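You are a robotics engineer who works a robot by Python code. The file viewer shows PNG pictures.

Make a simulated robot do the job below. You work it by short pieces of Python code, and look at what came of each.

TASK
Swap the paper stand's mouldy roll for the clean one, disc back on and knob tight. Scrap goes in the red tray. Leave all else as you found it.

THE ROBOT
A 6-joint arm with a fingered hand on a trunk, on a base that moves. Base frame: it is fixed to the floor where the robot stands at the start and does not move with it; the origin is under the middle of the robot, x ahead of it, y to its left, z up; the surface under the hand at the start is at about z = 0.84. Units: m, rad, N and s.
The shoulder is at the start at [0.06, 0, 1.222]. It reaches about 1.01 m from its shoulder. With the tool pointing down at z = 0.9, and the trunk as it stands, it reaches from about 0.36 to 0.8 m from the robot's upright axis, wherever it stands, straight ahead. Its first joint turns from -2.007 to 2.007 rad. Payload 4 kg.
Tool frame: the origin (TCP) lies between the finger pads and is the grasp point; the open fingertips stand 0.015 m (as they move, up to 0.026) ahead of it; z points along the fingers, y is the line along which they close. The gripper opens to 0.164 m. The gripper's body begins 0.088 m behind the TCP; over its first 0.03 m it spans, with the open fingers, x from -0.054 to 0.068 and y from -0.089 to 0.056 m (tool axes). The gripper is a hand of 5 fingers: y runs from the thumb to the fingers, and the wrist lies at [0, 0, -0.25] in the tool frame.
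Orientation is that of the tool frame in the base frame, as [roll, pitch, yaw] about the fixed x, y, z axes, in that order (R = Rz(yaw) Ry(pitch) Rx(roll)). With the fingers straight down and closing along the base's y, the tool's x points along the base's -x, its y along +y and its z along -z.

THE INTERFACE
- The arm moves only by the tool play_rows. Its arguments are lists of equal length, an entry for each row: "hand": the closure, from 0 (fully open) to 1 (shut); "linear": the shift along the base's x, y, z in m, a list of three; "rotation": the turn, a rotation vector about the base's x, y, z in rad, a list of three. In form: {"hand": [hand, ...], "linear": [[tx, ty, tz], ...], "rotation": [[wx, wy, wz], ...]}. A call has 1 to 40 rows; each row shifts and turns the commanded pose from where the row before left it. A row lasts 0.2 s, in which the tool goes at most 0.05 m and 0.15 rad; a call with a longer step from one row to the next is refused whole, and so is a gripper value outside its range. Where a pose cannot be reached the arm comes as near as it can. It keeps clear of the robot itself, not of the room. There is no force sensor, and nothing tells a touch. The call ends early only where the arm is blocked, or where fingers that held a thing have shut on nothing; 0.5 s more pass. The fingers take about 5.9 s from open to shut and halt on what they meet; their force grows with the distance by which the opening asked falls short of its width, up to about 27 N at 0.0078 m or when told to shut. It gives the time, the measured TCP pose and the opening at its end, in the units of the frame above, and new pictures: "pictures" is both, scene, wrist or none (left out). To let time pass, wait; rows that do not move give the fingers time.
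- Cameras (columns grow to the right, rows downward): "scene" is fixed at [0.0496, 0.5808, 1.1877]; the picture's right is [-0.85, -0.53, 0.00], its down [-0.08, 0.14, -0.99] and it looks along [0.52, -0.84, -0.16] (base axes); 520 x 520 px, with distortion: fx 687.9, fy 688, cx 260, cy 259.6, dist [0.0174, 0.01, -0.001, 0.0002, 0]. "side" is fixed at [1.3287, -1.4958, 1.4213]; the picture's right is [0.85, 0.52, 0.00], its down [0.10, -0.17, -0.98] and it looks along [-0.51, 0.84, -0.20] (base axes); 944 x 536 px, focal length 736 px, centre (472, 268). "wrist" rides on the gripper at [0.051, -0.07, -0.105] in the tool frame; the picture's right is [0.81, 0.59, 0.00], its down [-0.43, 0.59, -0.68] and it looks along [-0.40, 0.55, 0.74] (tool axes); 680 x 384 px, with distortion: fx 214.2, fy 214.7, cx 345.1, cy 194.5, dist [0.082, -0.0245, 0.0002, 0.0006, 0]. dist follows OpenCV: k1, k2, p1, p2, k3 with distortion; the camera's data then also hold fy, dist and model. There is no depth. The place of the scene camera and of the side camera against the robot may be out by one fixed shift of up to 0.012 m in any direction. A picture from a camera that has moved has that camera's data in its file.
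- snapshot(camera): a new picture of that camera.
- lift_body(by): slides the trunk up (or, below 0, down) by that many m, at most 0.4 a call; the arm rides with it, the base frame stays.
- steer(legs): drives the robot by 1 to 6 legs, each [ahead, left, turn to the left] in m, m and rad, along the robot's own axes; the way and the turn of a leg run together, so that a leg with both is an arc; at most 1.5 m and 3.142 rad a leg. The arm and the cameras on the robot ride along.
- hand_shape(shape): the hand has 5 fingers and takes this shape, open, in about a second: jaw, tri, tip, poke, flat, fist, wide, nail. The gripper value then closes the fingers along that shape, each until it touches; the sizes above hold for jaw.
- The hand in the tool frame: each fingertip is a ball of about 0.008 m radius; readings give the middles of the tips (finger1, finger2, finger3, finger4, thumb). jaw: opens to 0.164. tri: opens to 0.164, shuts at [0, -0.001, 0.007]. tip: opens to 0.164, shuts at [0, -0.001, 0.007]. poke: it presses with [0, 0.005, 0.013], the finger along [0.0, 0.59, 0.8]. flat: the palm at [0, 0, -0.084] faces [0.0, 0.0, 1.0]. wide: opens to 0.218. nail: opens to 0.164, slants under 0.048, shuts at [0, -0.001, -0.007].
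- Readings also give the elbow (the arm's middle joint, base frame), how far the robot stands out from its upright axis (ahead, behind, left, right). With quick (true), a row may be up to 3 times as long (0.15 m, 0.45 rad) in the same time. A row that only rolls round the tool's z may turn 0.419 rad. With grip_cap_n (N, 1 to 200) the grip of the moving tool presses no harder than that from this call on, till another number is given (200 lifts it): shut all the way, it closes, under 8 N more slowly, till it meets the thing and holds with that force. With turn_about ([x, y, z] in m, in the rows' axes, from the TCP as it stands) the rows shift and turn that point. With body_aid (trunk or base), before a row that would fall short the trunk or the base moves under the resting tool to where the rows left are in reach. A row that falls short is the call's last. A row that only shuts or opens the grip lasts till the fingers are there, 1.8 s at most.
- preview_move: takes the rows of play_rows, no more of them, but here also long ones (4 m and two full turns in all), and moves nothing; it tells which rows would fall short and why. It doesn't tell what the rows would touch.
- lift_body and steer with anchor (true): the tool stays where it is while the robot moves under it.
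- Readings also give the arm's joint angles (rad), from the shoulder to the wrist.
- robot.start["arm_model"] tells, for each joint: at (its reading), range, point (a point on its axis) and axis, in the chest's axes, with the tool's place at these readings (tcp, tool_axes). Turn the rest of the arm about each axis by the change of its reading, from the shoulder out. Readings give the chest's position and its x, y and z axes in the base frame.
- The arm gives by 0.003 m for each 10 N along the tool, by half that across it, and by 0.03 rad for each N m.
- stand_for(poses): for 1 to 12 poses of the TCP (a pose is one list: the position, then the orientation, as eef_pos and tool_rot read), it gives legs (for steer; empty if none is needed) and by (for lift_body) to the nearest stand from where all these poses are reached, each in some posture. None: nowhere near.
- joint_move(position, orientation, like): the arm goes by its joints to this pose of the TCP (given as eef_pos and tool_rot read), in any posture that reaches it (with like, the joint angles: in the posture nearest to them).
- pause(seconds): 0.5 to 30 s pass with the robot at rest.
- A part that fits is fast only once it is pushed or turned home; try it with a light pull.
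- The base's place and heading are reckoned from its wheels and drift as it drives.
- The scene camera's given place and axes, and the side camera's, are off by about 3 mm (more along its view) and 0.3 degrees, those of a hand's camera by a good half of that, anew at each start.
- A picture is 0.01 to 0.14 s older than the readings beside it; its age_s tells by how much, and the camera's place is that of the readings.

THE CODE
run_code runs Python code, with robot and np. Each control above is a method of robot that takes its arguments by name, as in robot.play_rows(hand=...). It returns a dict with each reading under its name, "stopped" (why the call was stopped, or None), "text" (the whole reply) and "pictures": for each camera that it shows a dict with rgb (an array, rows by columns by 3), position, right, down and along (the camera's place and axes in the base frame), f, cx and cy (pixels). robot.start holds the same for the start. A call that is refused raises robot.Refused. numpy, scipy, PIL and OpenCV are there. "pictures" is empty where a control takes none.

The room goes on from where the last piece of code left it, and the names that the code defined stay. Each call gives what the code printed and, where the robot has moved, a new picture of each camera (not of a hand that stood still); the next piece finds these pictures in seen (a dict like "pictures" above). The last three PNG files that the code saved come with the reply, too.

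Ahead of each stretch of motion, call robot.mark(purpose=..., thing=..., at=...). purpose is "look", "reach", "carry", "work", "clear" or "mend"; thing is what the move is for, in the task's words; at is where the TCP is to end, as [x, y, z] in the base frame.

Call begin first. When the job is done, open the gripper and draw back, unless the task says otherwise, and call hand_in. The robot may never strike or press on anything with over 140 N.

Request:
begin()

```text
The code runs in /workdir/runs/start0.
clock: 0.0
eef_pos: [0.4953, 0.1585, 1.1444]
tool_rot: [-3.14, -0.002, -3.141]
grip_width: 0.1639
shape: jaw
fingertips: [[0.0844, -0.0277, 0.007], [0.0531, 0.0729, 0.0065], [-0.0528, 0.0724, 0.0069], [-0.0849, -0.0281, 0.007], [0.0006, -0.0896, 0.0074]]
joint angles: [-0.344, 0.152, 0.0, 1.946, 0.0, 1.044, -1.225]
elbow: [0.1475, 0.0305, 1.5646]
trunk travel left (down, up): [-0.75, 0.24]
robot x, y, heading: [-0.0003, -0.002, -0.004]
stands out: [0.592, 0.308, 0.308, 0.308]
chest position: [0.0013, 0.002, 1.2219]
chest axes: [[1.0, 0.0, -0.001], [0.0, 1.0, -0.0013], [0.001, 0.0013, 1.0]]
at 0 s; pictures: scene, wrist, side
```

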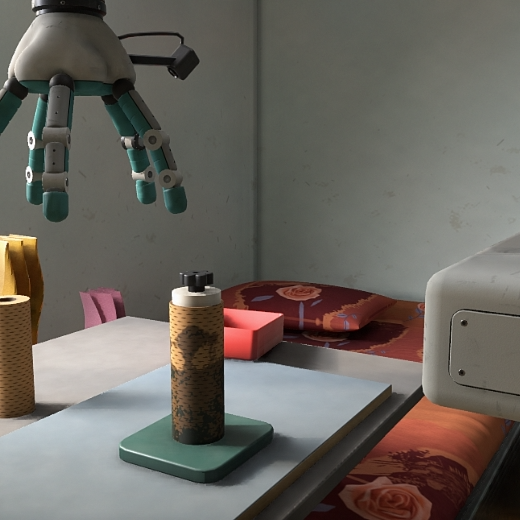

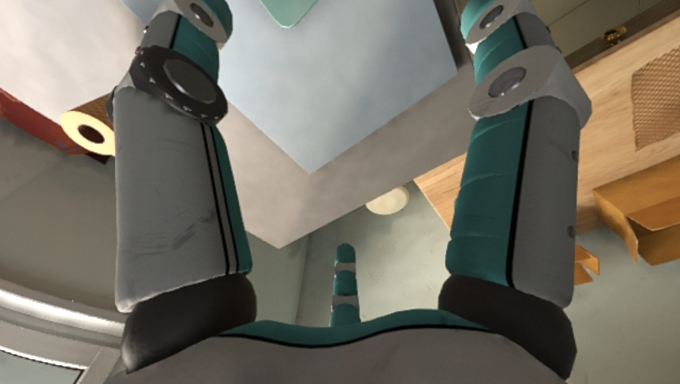

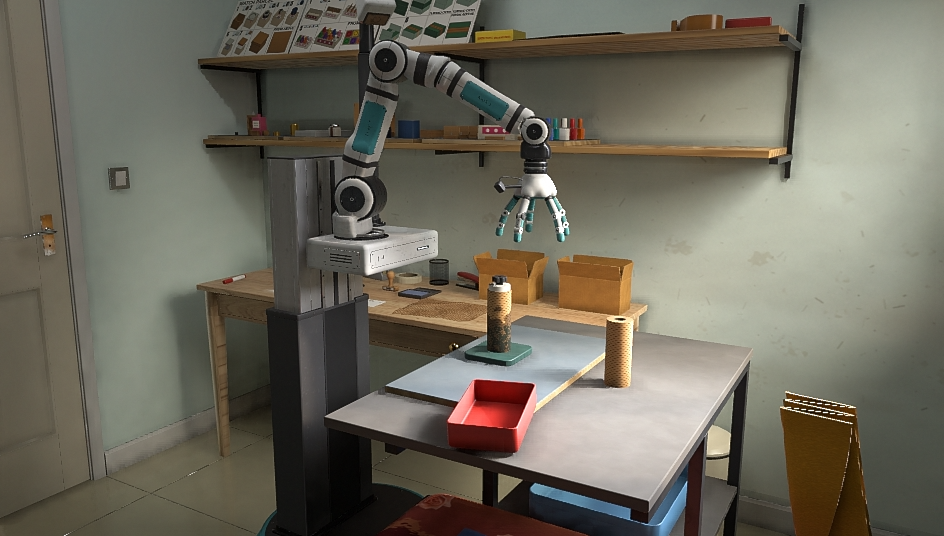

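```python
import cv2, json
from PIL import Image
s=robot.start
print({k:v for k,v in s.items() if k not in('pictures','text')})
for c,p in s['pictures'].items():
    print(c,{k:v for k,v in p.items() if k!='rgb'})
def crop(p,x0,y0,x1,y1,sc,name):
    im=Image.fromarray(np.asarray(p['rgb']).astype(np.uint8)).crop((x0,y0,x1,y1)).resize((int((x1-x0)*sc),int((y1-y0)*sc)),Image.BICUBIC)
    im.save(name)
P0=s['pictures']
crop(P0['scene'],140,250,260,350,8,'a.png')
crop(P0['side'],440,250,660,470,5,'b.png')
crop(P0['scene'],0,260,300,500,4,'c.png')
```

```text
{'stopped': None, 'clock': 0.0, 'eef_pos': [0.4953, 0.1585, 1.1444], 'tool_rot': [-3.14, -0.002, -3.141], 'grip_width': 0.1639, 'shape': 'jaw', 'fingertips': [[0.0844, -0.0277, 0.007], [0.0531, 0.0729, 0.0065], [-0.0528, 0.0724, 0.0069], [-0.0849, -0.0281, 0.007], [0.0006, -0.0896, 0.0074]], 'joint angles': [-0.344, 0.152, 0.0, 1.946, 0.0, 1.044, -1.225], 'elbow': [0.1475, 0.0305, 1.5646], 'trunk travel left (down, up)': [-0.75, 0.24], 'robot x, y, heading': [-0.0003, -0.002, -0.004], 'stands out': [0.592, 0.308, 0.308, 0.308], 'chest position': [0.0013, 0.002, 1.2219], 'chest axes': [[1.0, 0.0, -0.001], [0.0, 1.0, -0.0013], [0.001, 0.0013, 1.0]], 'arm_model': {'at': [-0.34453, 0.15272, 0.0, 1.94587, 0.0, 1.04301, -1.22609], 'range': [[-1.95477, 1.95477], [-0.31416, 2.70526], [0.0, 0.0], [0.03491, 2.56563], [-2.86234, 2.86234], [-1.41372, 1.41372], [-3.00197, 3.00197]], 'point': [[0.0589, -0.0015, -0.0996], [0.0588, -0.0016, 0.0004], [0.0738, 0.0037, 0.105], [0.1452, 0.0291, 0.3432], [0.2689, 0.0735, 0.3119], [0.4925, 0.1539, 0.1739], [0.4926, 0.154, 0.1039]], 'axis': [[0.001, 0.0013, -1.0], [-0.3378, 0.9412, 0.0009], [0.0, 0.0, 0.0], [-0.3378, 0.9412, 0.0009], [0.8137, 0.2925, -0.5024], [-0.3377, 0.9412, 0.0009], [0.001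, 0.0014, -1.0]], 'slides': [False, False, False, False, False, False, False], 'tcp': [0.4928, 0.1542, -0.0762], 'tool_axes': [[-1.0, 0.0002, -0.001], [0.0002, 1.0, 0.0014], [0.001, 0.0014, -1.0]]}}
scene {'position': array([0.0496, 0.5808, 1.1877]), 'right': array([-0.8489, -0.5285,  0.    ]), 'down': array([-0.0843,  0.1353, -0.9872]), 'along': array([ 0.5217, -0.8381, -0.1594]), 'f': 687.9, 'cx': 260.0, 'cy': 259.6, 'fy': 688.0, 'dist': array([ 0.0174,  0.01  , -0.001 ,  0.0002,  0.    ]), 'model': 'radial', 'age_s': 0.032}
wrist {'position': array([0.4446, 0.0886, 1.2503]), 'right': array([-8.087e-01,  5.883e-01, -8.000e-04]), 'down': array([0.4331, 0.5964, 0.6758]), 'along': array([ 0.398 ,  0.5462, -0.7371]), 'f': 214.2, 'cx': 345.1, 'cy': 194.5, 'fy': 214.7, 'dist': array([ 0.082 , -0.0245,  0.0002,  0.0006,  0.    ]), 'model': 'radial', 'age_s': 0.049}
side {'position': array([ 1.3287, -1.4958,  1.4213]), 'right': array([0.8527, 0.5224, 0.    ]), 'down': array([ 0.1025, -0.1673, -0.9806]), 'along': array([-0.5123,  0.8361, -0.1962]), 'f': 736.3, 'cx': 472.0, 'cy': 268.0, 'age_s': 0.049}
at 0 s; pictures: a.png, b.png, c.png
```

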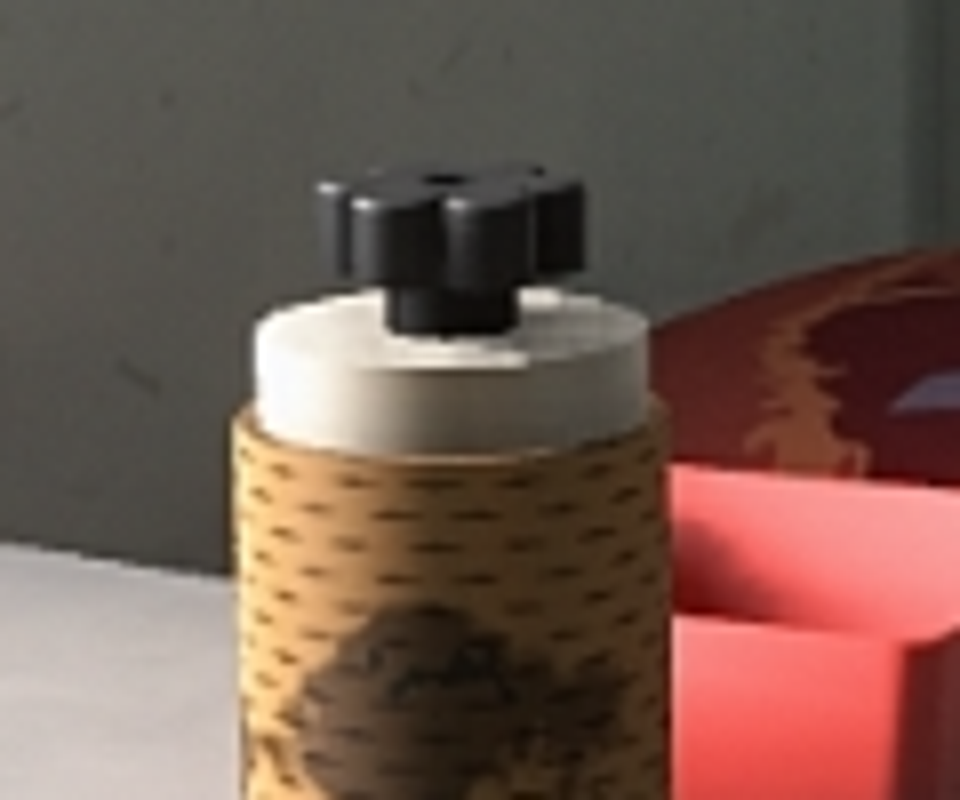

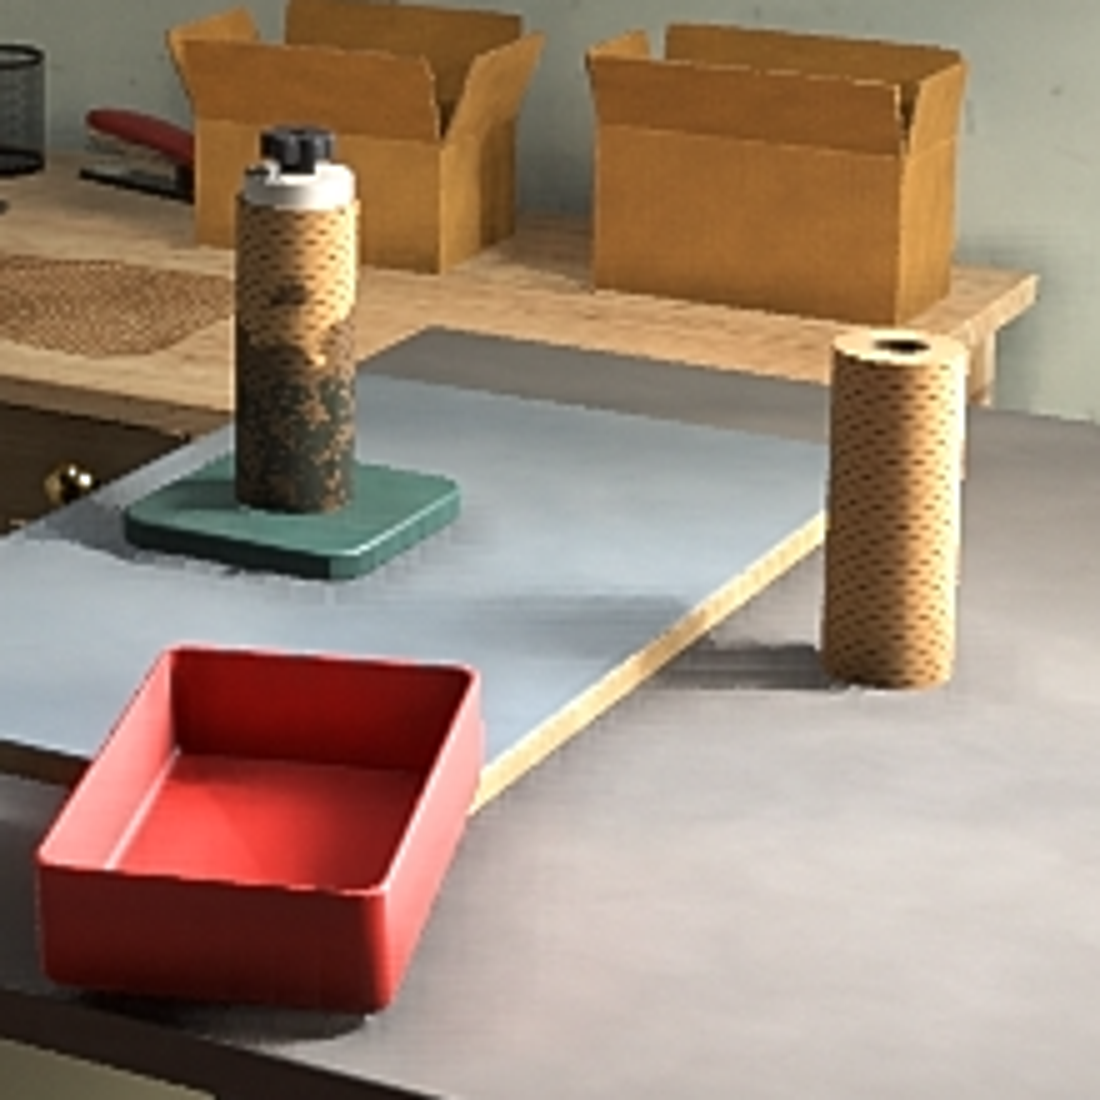

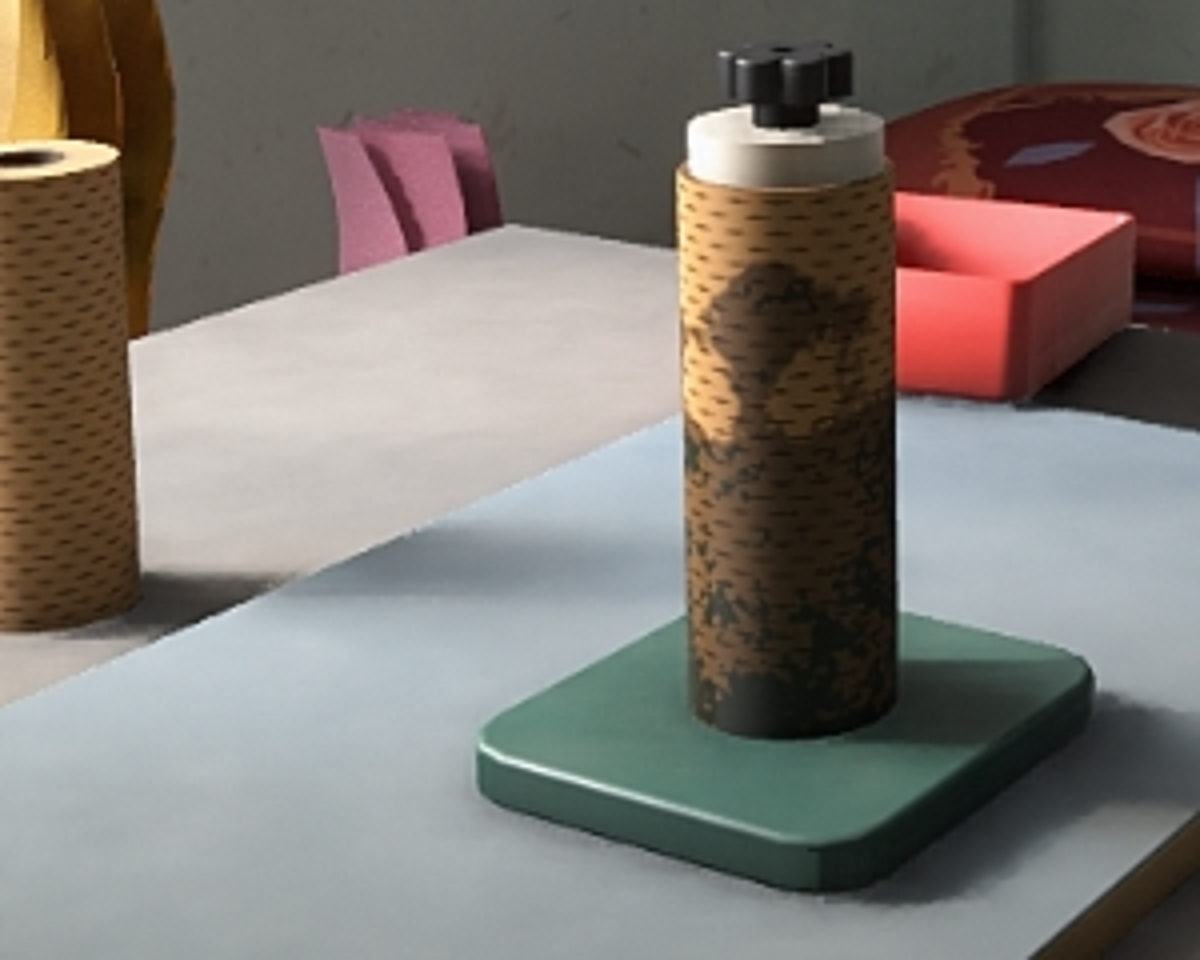

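```python
from scipy.spatial.transform import Rotation as Rot
from scipy.optimize import least_squares
from PIL import ImageDraw
def Kd(p):
    K=np.array([[p['f'],0,p['cx']],[0,p.get('fy',p['f']),p['cy']],[0,0,1.]])
    d=np.array(p.get('dist',np.zeros(5)),float)
    return K,d
def Rc(p): return np.array([p['right'],p['down'],p['along']],float)
def proj(p,X,sh=np.zeros(3)):
    X=np.atleast_2d(np.array(X,float)); K,d=Kd(p)
    Y=(X-np.array(p['position'])-sh)@Rc(p).T
    uv,_=cv2.projectPoints(Y,np.zeros(3),np.zeros(3),K,d)
    return uv.reshape(-1,2)
def ray(p,uv,sh=np.zeros(3)):
    K,d=Kd(p)
    n=cv2.undistortPointsIter(np.array(uv,float).reshape(1,1,2),K,d,None,None,(3,100,1e-9)).ravel()
    v=Rc(p).T@np.array([n[0],n[1],1]); return np.array(p['position'])+sh,v/np.linalg.norm(v)
def tri(rs):
    A=np.zeros((3,3));b=np.zeros(3)
    for o,v in rs:
        M=np.eye(3)-np.outer(v,v);A+=M;b+=M@o
    X=np.linalg.solve(A,b)
    return X,[np.linalg.norm(np.cross(X-o,v)) for o,v in rs]
def onz(p,uv,z,sh=np.zeros(3)):
    o,v=ray(p,uv,sh);return o+v*(z-o[2])/v[2]
def Rt(r): return Rot.from_euler('xyz',r['tool_rot']).as_matrix()
def tips(r): return np.array(r['eef_pos'])+np.array(r['fingertips'])@Rt(r).T
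np.set_printoptions(precision=4,suppress=True)
sc,sd,wr=P0['scene'],P0['side'],P0['wrist']
print('knob top',tri([ray(sc,(140+447/8,250+179/8)),ray(sd,(440+297/5,250+132/5))]))
print('clean top',tri([ray(sc,(3,260+159/4)),ray(sd,(440+899/5,250+345/5))]))
print('clean top w',tri([ray(sc,(3,260+159/4)),ray(sd,(440+899/5,250+345/5)),ray(wr,(90,134))]))
T=tips(s)
print(T);print(proj(sc,T));print(proj(sd,T));print(proj(wr,T))
def cropm(p,x0,y0,x1,y1,k,name,pts=None,sh=np.zeros(3),lines=None,gam=1):
    a=np.asarray(p['rgb']).astype(np.uint8)
    if gam!=1: a=(255*(a/255.)**gam).astype(np.uint8)
    im=Image.fromarray(a).crop((x0,y0,x1,y1)).resize((int((x1-x0)*k),int((y1-y0)*k)),Image.BICUBIC)
    d=ImageDraw.Draw(im)
    if pts is not None:
        for u,v in proj(p,pts,sh):
            u=(u-x0)*k;v=(v-y0)*k
            d.line((u-6,v,u+6,v),fill='red');d.line((u,v-6,u,v+6),fill='red')
    if lines is not None:
        for L in lines:
            q=(proj(p,L,sh)-[x0,y0])*k
            d.line([tuple(t) for t in q],fill=(0,255,0))
    if name: im.save(name)
    return im
cropm(sc,0,130,220,250,5,'a.png',T)
cropm(sd,480,170,590,255,9,'b.png',T)
```

```text
knob top (array([0.4872, 0.0048, 1.0573]), [np.float64(0.0011521664092365947), np.float64(0.0011521664092365776)])
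clean top (array([0.7861, 0.0188, 0.9933]), [np.float64(0.002819744173682349), np.float64(0.0028197441736824915)])
clean top w (array([0.7864, 0.0147, 0.9921]), [np.float64(0.005636705661330515), np.float64(0.0005688749895095902), np.float64(0.00517801793899356)])
[[0.4109 0.1307 1.1376]
 [0.4421 0.2314 1.1379]
 [0.548  0.2309 1.1373]
 [0.5802 0.1304 1.1373]
 [0.4947 0.0689 1.1371]]
[[177.4036 209.3075]
 [ 57.5648 217.0137]
 [-32.9477 210.7853]
 [ 38.9342 201.3513]
 [149.6164 201.0718]]
[[498.1981 233.6367]
 [527.1324 229.5945]
 [563.6311 232.9611]
 [558.4887 239.2354]
 [515.685  239.7973]]
[[471.862   34.7431]
 [463.0572 205.6514]
 [345.2826 251.4175]
 [229.1461 204.502 ]
 [218.7364  32.5579]]
at 0 s; pictures: a.png, b.png
```

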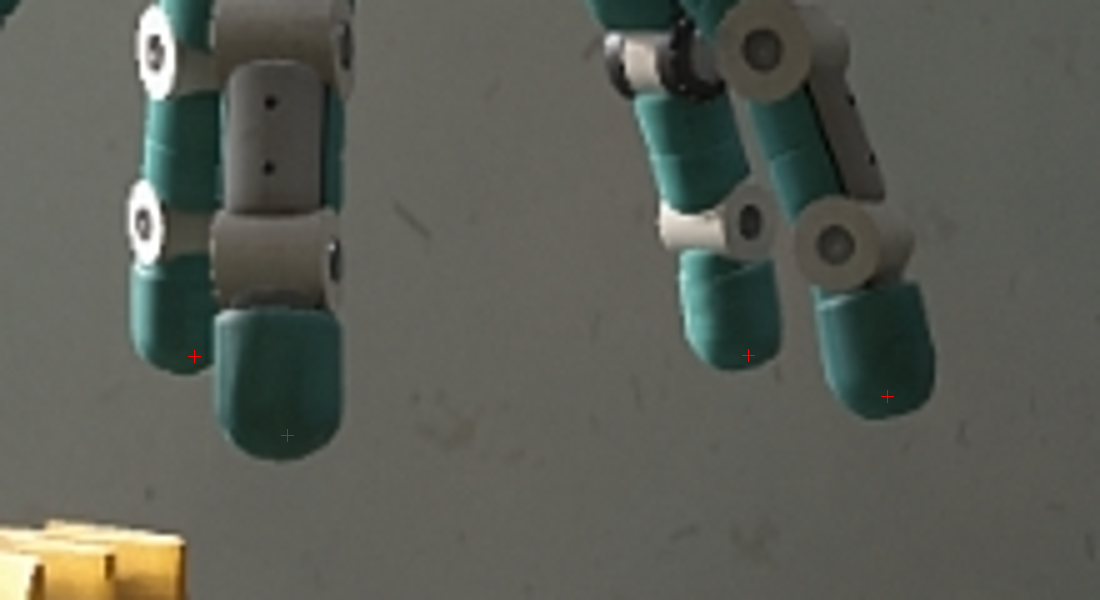

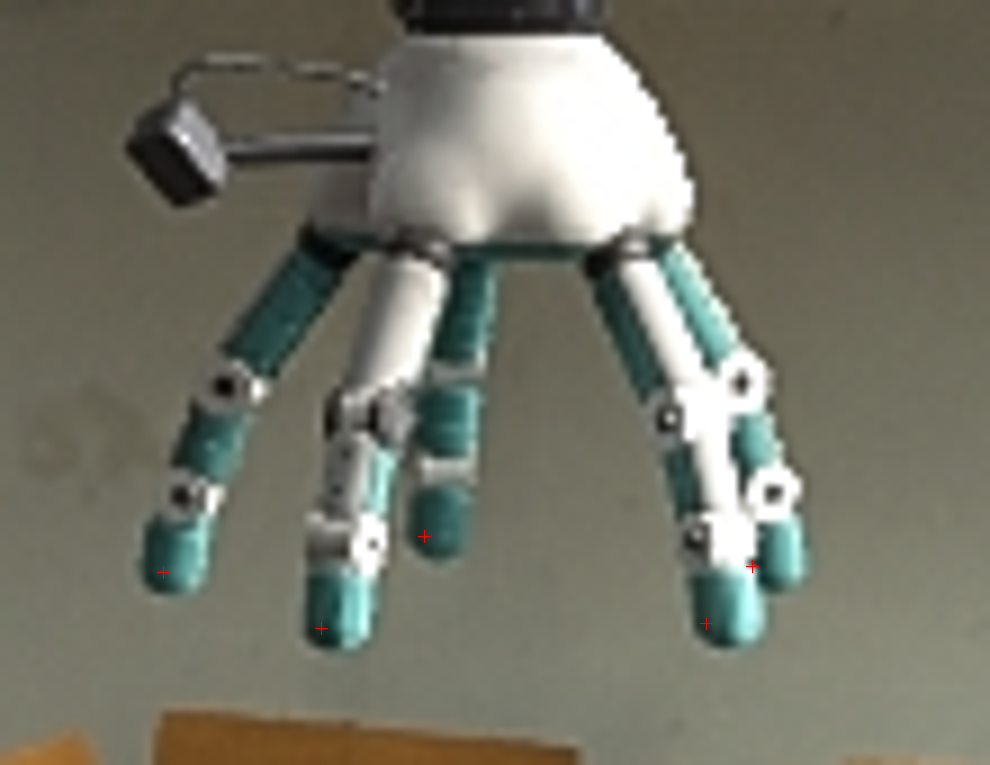

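```python
shS=0.0021*sc['right']+0.0045*sc['down']; shD=-0.0053*sd['right']+0.0014*sd['down']
print('knob top',tri([ray(sc,(140+449/8,250+179/8),shS),ray(sd,(440+297/5,250+132/5),shD)]))
print('clean top',tri([ray(sc,(3,260+159/4),shS),ray(sd,(440+899/5,250+345/5),shD)]))
print('clean top w',tri([ray(sc,(3,260+159/4),shS),ray(sd,(440+899/5,250+345/5),shD),ray(wr,(90,134))]))
# table far corner / board corner
print('table corner',tri([ray(sd,(753,348),shD),ray(wr,(279,248))]))
print('table corner2',tri([ray(sd,(649,502),shD),ray(sc,(511/4,260+225/4),shS)]))
print('board corner',tri([ray(sd,(385,386),shD),ray(sc,(392,385),shS)]))
print('tray corners')
for a,b in [((440+170/5,250+649/5),(1020/4,260+279/4)),((440+38/5,250+862/5),(1133/4,260+212/4))]:
    print(tri([ray(sd,a,shD),ray(sc,b,shS)]))
cropm(wr,30,70,150,180,8,'a.png')
cropm(wr,220,0,360,60,8,'b.png')
cropm(sd,475,265,525,315,18,'c.png',gam=0.6)
```

```text
knob top (array([0.4787, 0.0108, 1.0541]), [np.float64(0.0020349672669976574), np.float64(0.002034967266997582)])
clean top (array([0.7795, 0.0218, 0.9902]), [np.float64(0.00269780458671333), np.float64(0.0026978045867134875)])
clean top w (array([0.7831, 0.0148, 0.9904]), [np.float64(0.005153220684334796), np.float64(0.002614963783941497), np.float64(0.0031672850550481615)])
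table corner (array([0.9865, 0.459 , 0.838 ]), [np.float64(0.0007650074901319177), np.float64(0.0007650074901321793)])
table corner2 (array([ 1.0112, -0.4549,  0.8388]), [np.float64(0.003038576973600462), np.float64(0.0030385769736004493)])
board corner (array([ 0.3775, -0.3073,  0.8561]), [np.float64(0.0035103618263147267), np.float64(0.0035103618263148733)])
tray corners
(array([ 0.5938, -0.2909,  0.9077]), [np.float64(0.004198090947414978), np.float64(0.004198090947414951)])
(array([ 0.6458, -0.4673,  0.8917]), [np.float64(0.003873740740619817), np.float64(0.003873740740619675)])
at 0 s; pictures: a.png, b.png, c.png
```

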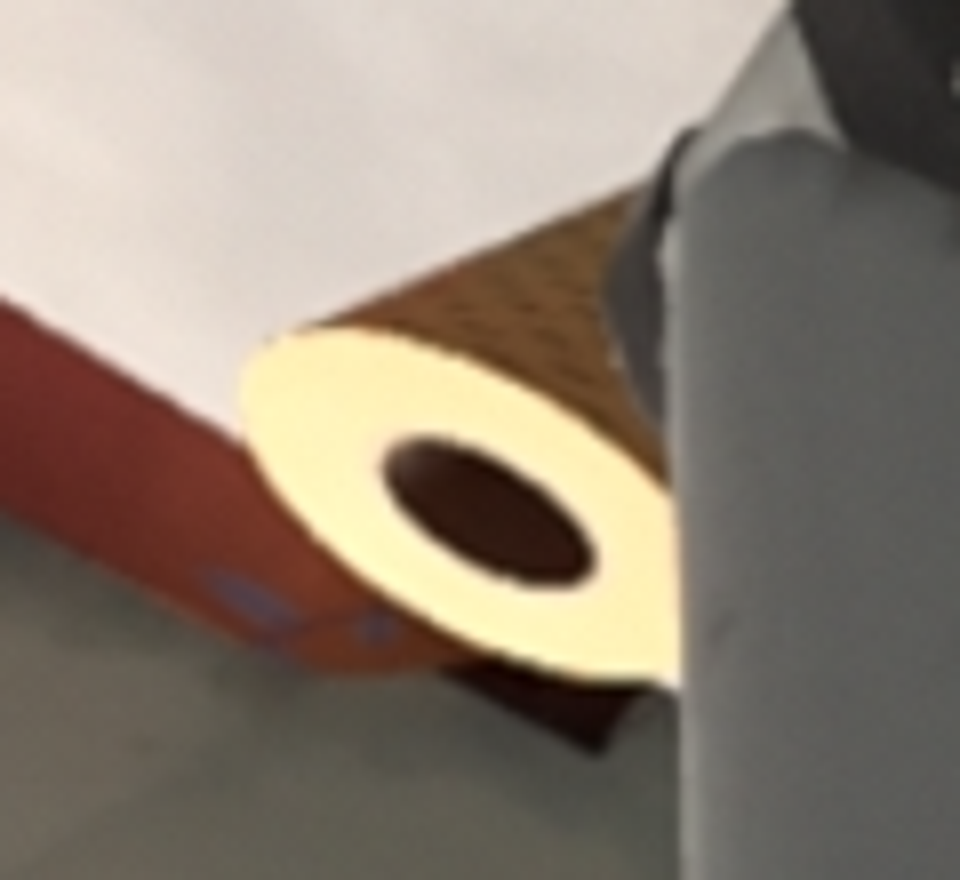

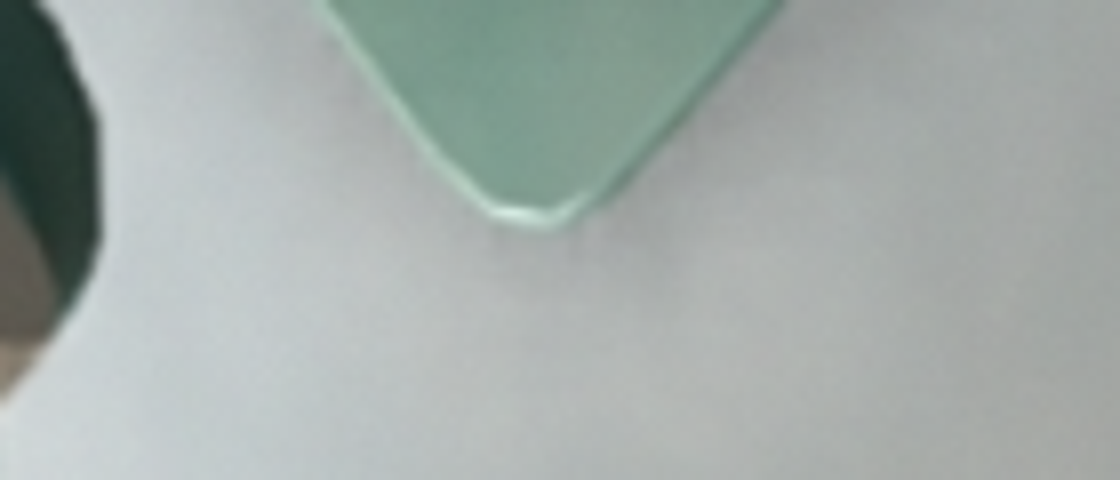

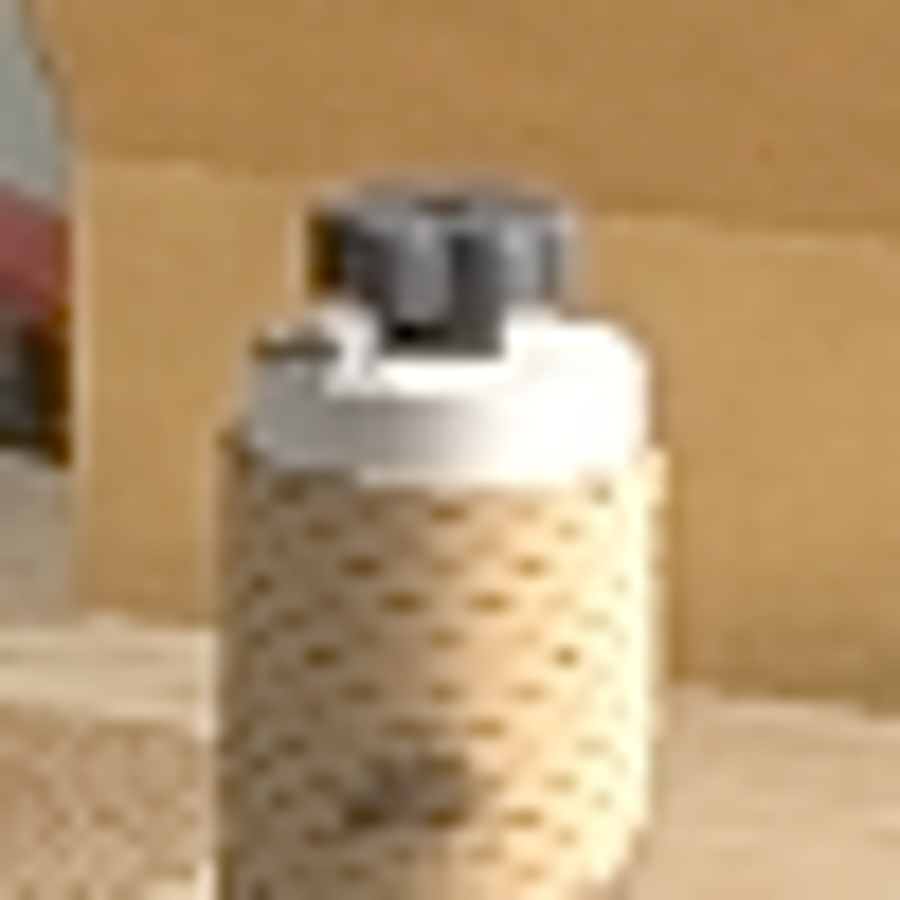

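```python
def Rdown(yaw): return Rot.from_euler('xyz',[np.pi,0,yaw])
ST={'p':np.array(s['eef_pos'],float),'R':Rot.from_euler('xyz',s['tool_rot']),'h':0.0,'r':s}
LOG=[]
def show(r):
    print('t',r['clock'],'pos',r['eef_pos'],'rot',r['tool_rot'],'w',r['grip_width'],'stopped',r['stopped'])
    print(' joints',r['joint angles'],'cmd',ST['p'],'base',r['robot x, y, heading'],'chest',r['chest position'])
    print(' tips',r['fingertips'])
def prof(n,ramp=3):
    w=np.ones(n)
    k=min(ramp,n//2)
    for i in range(k):
        w[i]=w[n-1-i]=(i+1)/(k+1)
    return w/w.sum()
def play(lin,rot,hand,pictures='none',**kw):
    lin=np.array(lin,float);rot=np.array(rot,float)
    r=None
    for i in range(0,len(lin),40):
        last=i+40>=len(lin)
        a=dict(hand=[float(x) for x in hand[i:i+40]],linear=lin[i:i+40].tolist(),rotation=rot[i:i+40].tolist(),**kw)
        if last and pictures!='none': a['pictures']=pictures
        r=robot.play_rows(**a)
        ST['p']=ST['p']+lin[i:i+40].sum(0)
        for w in rot[i:i+40]: ST['R']=Rot.from_rotvec(w)*ST['R']
        ST['h']=float(hand[i:i+40][-1]);ST['r']=r;LOG.append(r)
        if r['stopped']: print('STOPPED',r['text']);break
    return r
def rows_to(p=None,dyaw=0,h=None,v=0.04,w=0.145,nmin=1,rv=None,ramp=3):
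    d=np.zeros(3) if p is None else np.array(p,float)-ST['p']
    rv=np.array([0,0,dyaw],float) if rv is None else np.array(rv,float)
    h=ST['h'] if h is None else h
    n=nmin
    while True:
        q=prof(n,ramp)
        if q.max()*np.linalg.norm(d)<=v and q.max()*np.linalg.norm(rv)<=w: break
        n+=1
    return np.outer(q,d),np.outer(q,rv),[h]*n
def go(p=None,dyaw=0,h=None,v=0.04,w=0.145,nmin=1,rv=None,ramp=3,**kw):
    return play(*rows_to(p,dyaw,h,v,w,nmin,rv,ramp),**kw)
def preview(l,r_,h):
    return robot.preview_move(hand=[float(x) for x in h],linear=np.array(l).tolist(),rotation=np.array(r_).tolist())['text']
tgt=[0.481,0.008,1.097]
L=rows_to(tgt,-4.35,0.6,ramp=2)
print(len(L[0]),preview(*L))
robot.mark(purpose='reach',thing='knob',at=tgt)
r=play(*L);show(r)
```

```text
32 every row is in reach
fingertips at the last pose, as now bent (base frame): [[0.535, -0.064, 1.09], [0.429, -0.069, 1.09], [0.392, 0.03, 1.09], [0.475, 0.095, 1.09], [0.563, 0.038, 1.09]]
t 7.5 pos [0.4797, 0.007, 1.0951] rot [-3.14, 0.004, -1.209] w 0.0651 stopped None
 joints [-0.012, 0.11, 0.0, 2.131, 0.005, 0.901, 2.789] cmd [0.481 0.008 1.097] base [-0.0003, -0.002, -0.004] chest [0.0011, 0.0007, 1.2216]
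 tips [[0.0384, -0.0131, 0.0066], [0.0242, 0.0326, 0.0067], [-0.0239, 0.0328, 0.0068], [-0.0392, -0.0125, 0.0065], [0.0007, -0.0415, 0.0065]]
at 8 s; pictures: scene, wrist, side
```

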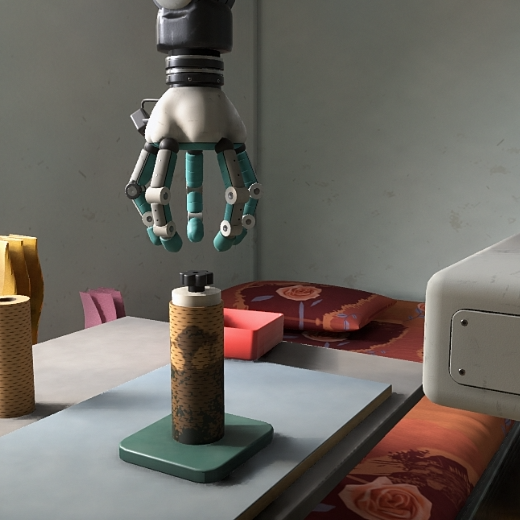

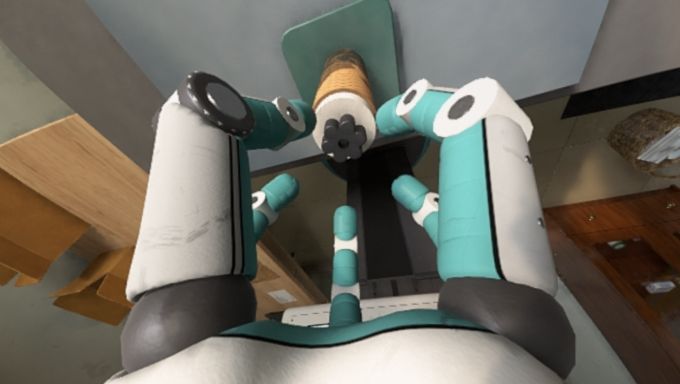

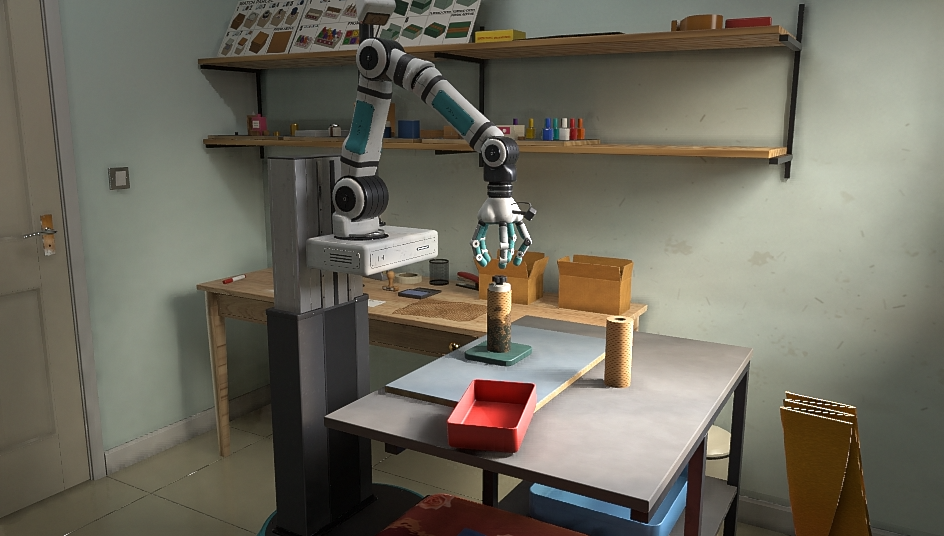

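```python
P1=dict(seen);r1=r
w1=P1['wrist'];print({k:v for k,v in w1.items() if k!='rgb'})
T=tips(r)
cropm(w1,295,75,395,175,10,'a.png',T,gam=0.6)
cropm(P1['scene'],130,200,270,320,8,'b.png',T,sh=shS)
cropm(w1,260,90,440,240,6,'c.png',T)
```

```text
{'position': array([ 0.5631, -0.0156,  1.2024]), 'right': array([-0.264 , -0.9645, -0.002 ]), 'down': array([-0.7083,  0.1924,  0.6792]), 'along': array([-0.6547,  0.1808, -0.7339]), 'f': 214.2, 'cx': 345.1, 'cy': 194.5, 'fy': 214.7, 'dist': array([ 0.082 , -0.0245,  0.0002,  0.0006,  0.    ]), 'model': 'radial', 'age_s': 0.05}
at 8 s; pictures: a.png, b.png, c.png
```

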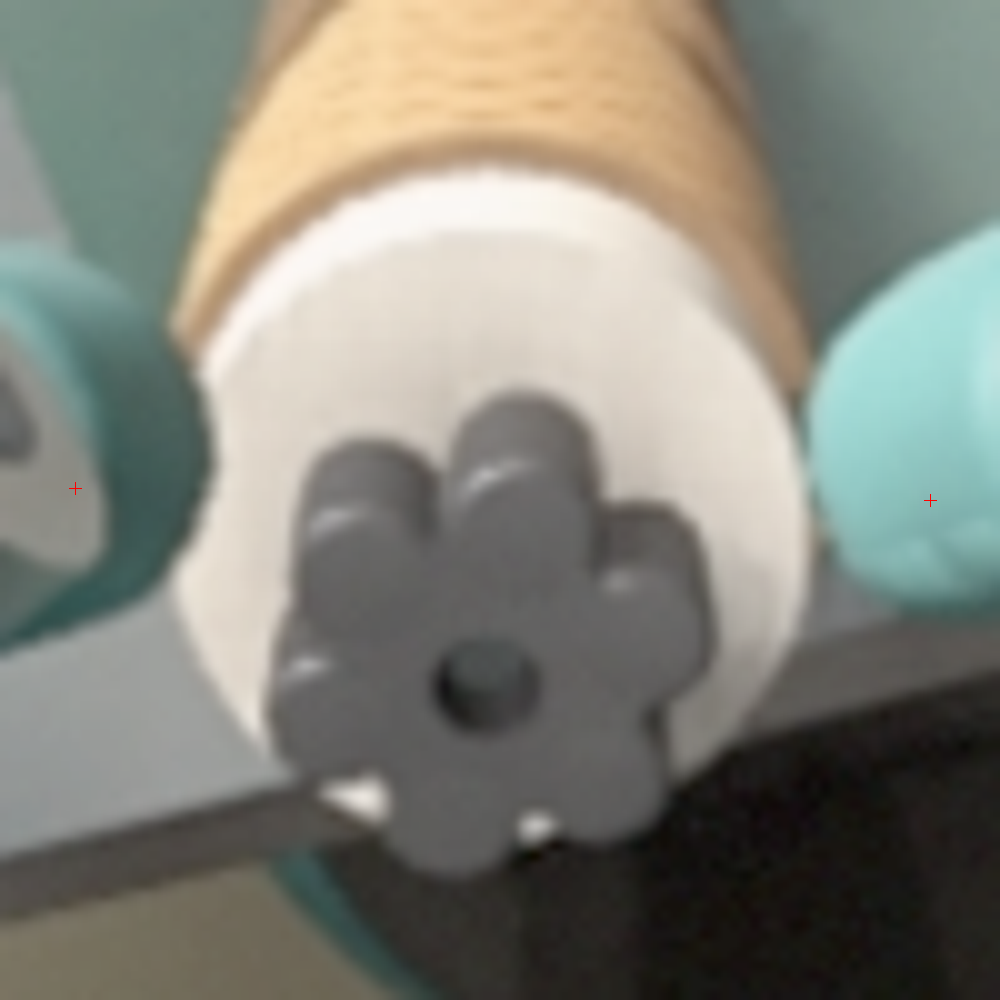

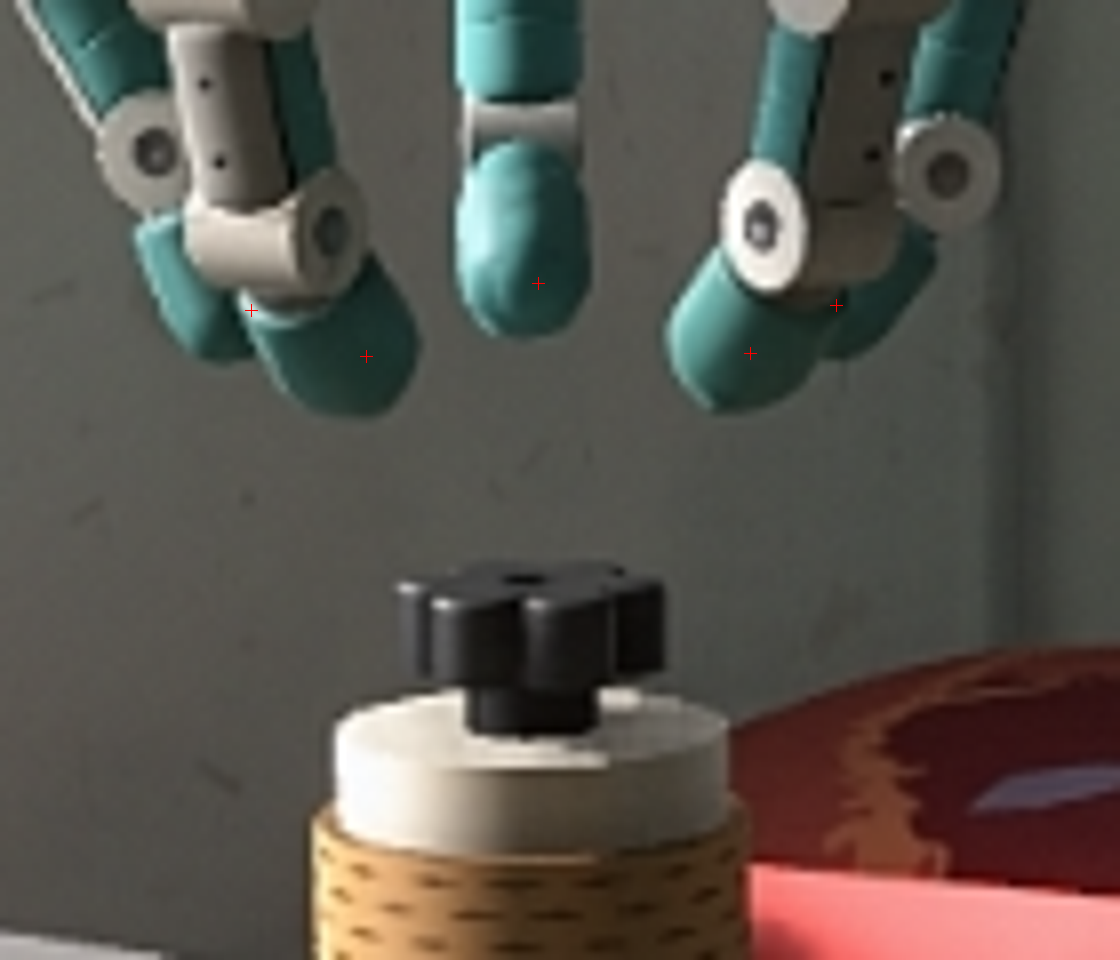

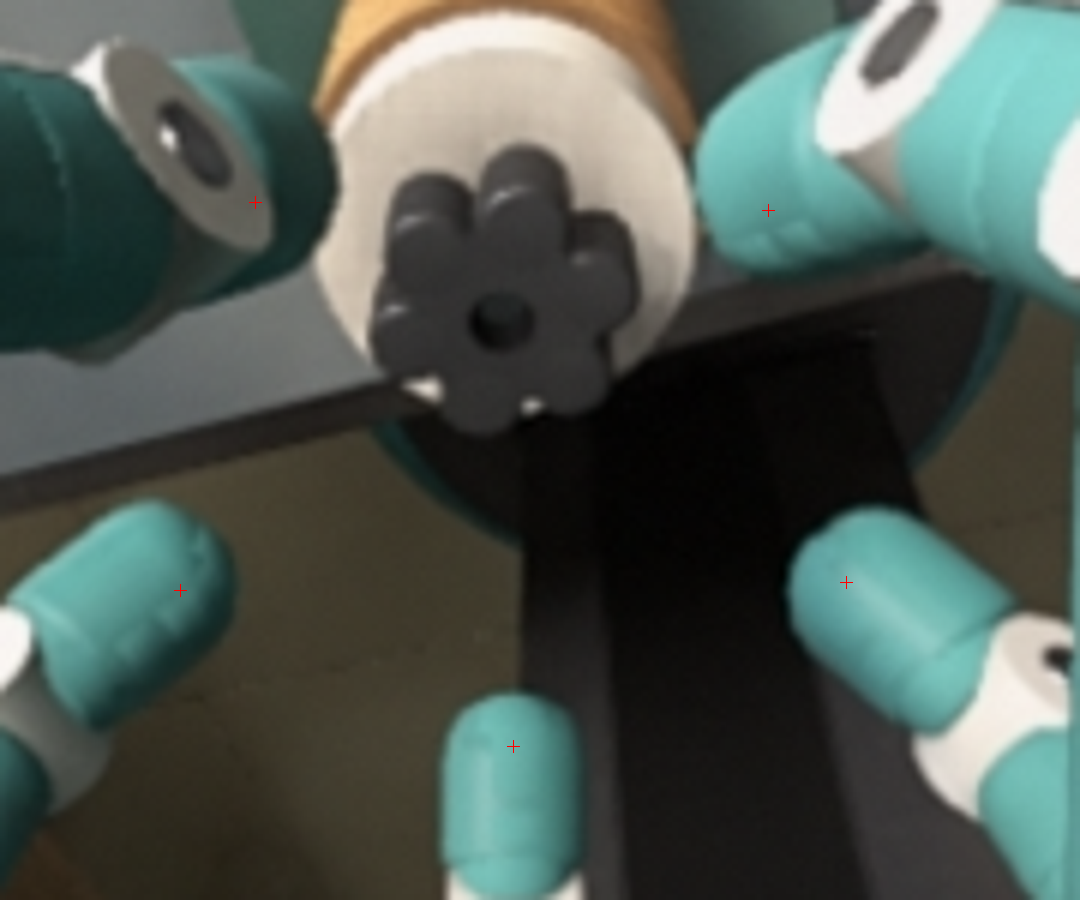

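```python
shS=0.0038*sc['right']+0.0045*sc['down']
K0,e=tri([ray(sc,(140+449/8,250+179/8),shS),ray(w1,(343.7,143.5))]);print(K0,e)
for q in [(520,525),(640,635),(605,785),(450,815),(335,720),(365,572)]:
    X=onz(w1,(295+q[0]/10,75+q[1]/10),K0[2])-K0
    print(np.hypot(*X[:2]),np.degrees(np.arctan2(X[1],X[0])))
X=tips(r)-r['eef_pos'];print('finger ang',np.degrees(np.arctan2(X[:,1],X[:,0])))
def circ(c,rad,n=60):
    a=np.linspace(0,2*np.pi,n);return np.c_[c[0]+rad*np.cos(a),c[1]+rad*np.sin(a),np.full(n,c[2])]
x,y,z=K0
Ls=[circ((x,y,z),0.0178),circ((x,y,z),0.004),circ((x,y,z-0.0115),0.0178),circ((x,y,z-0.0195),0.0088),circ((x,y,z-0.0195),0.0262),circ((x,y,z-0.0315),0.0262),circ((x,y,z-0.0315),0.0288),circ((x,y,0.874),0.0288)]
cropm(w1,295,75,395,175,10,'a.png',lines=Ls,gam=0.6)
cropm(P1['scene'],140,255,260,455,6,'b.png',sh=shS,lines=Ls)
```

```text
[0.482  0.0076 1.0538] [np.float64(0.0005060260012980283), np.float64(0.0005060260012980392)]
0.0134006982813439 -24.168879678148098
0.012097582531374922 -83.26659089614584
0.012394495879808025 -148.6521295149239
0.01182295760953098 147.73453456585202
0.012589528986758091 87.07832521837827
0.013428168469796489 29.121204009028567
finger ang [ -50.4076 -122.7048  164.61     93.0402   19.7988]
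at 8 s; pictures: a.png, b.png
```

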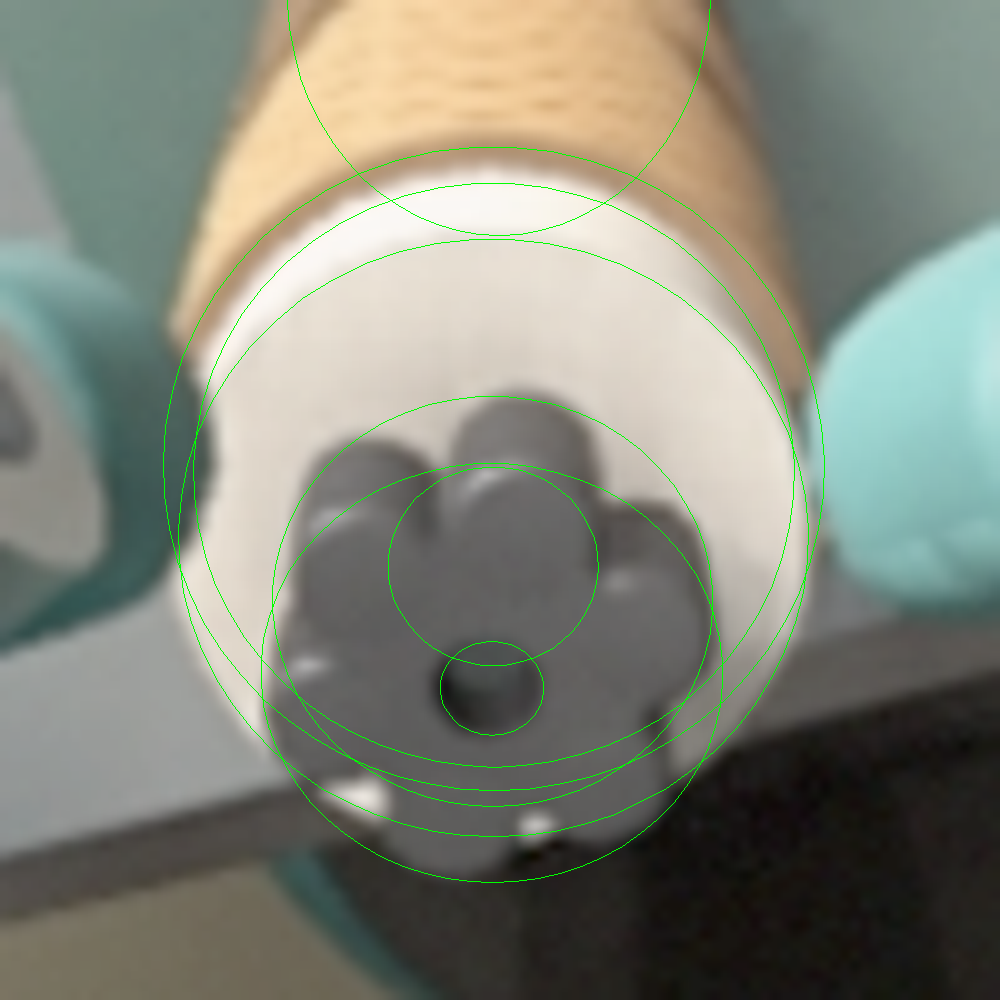

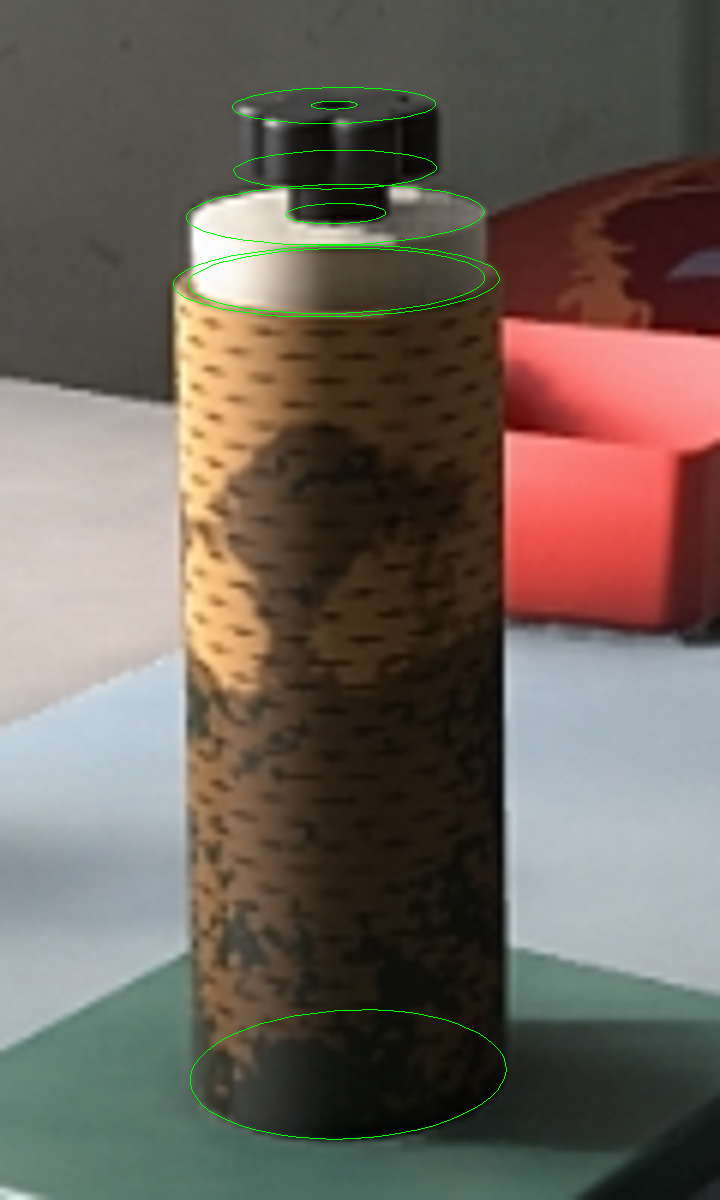

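```python
AX=np.array([0.4837,0.0085])   # stand axis in commanded coordinates
robot.mark(purpose='reach',thing='knob',at=[0.4825,0.0075,1.055])
l,w_,h=rows_to([*AX,1.0565],0,0.70,v=0.012)
l=np.vstack([l,np.zeros((2,3))]);w_=np.vstack([w_,np.zeros((2,3))]);h=h+[0.70,1.0]
r=play(l,w_,h,pictures='both');show(r)
def look(r,zc=None,gam=0.7):
    p=r['pictures']
    cropm(p['wrist'],275,120,415,240,7,'a.png',gam=gam)
    c=np.array(r['eef_pos']);
    if zc is not None: c[2]=zc
    u,v=proj(p['scene'],c,shS)[0].astype(int)
    cropm(p['scene'],u-60,v-45,u+60,v+55,8,'b.png',gam=gam);print('scene crop origin',u-60,v-45)
look(r,1.05)
```

```text
t 11.2 pos [0.4808, 0.006, 1.0557] rot [3.14, 0.005, -1.212] w 0.0293 stopped None
 joints [-0.009, 0.188, 0.0, 2.157, 0.007, 0.796, 2.786] cmd [0.4837 0.0085 1.0565] base [-0.0003, -0.002, -0.004] chest [0.0013, 0.0005, 1.2216]
 tips [[0.0162, -0.0052, 0.0045], [0.0107, 0.0144, 0.005], [-0.0121, 0.0187, 0.0048], [-0.0231, -0.0073, 0.006], [-0.0007, -0.0204, 0.0067]]
scene crop origin 137 230
at 11 s; pictures: scene, wrist, side, a.png, b.png
```

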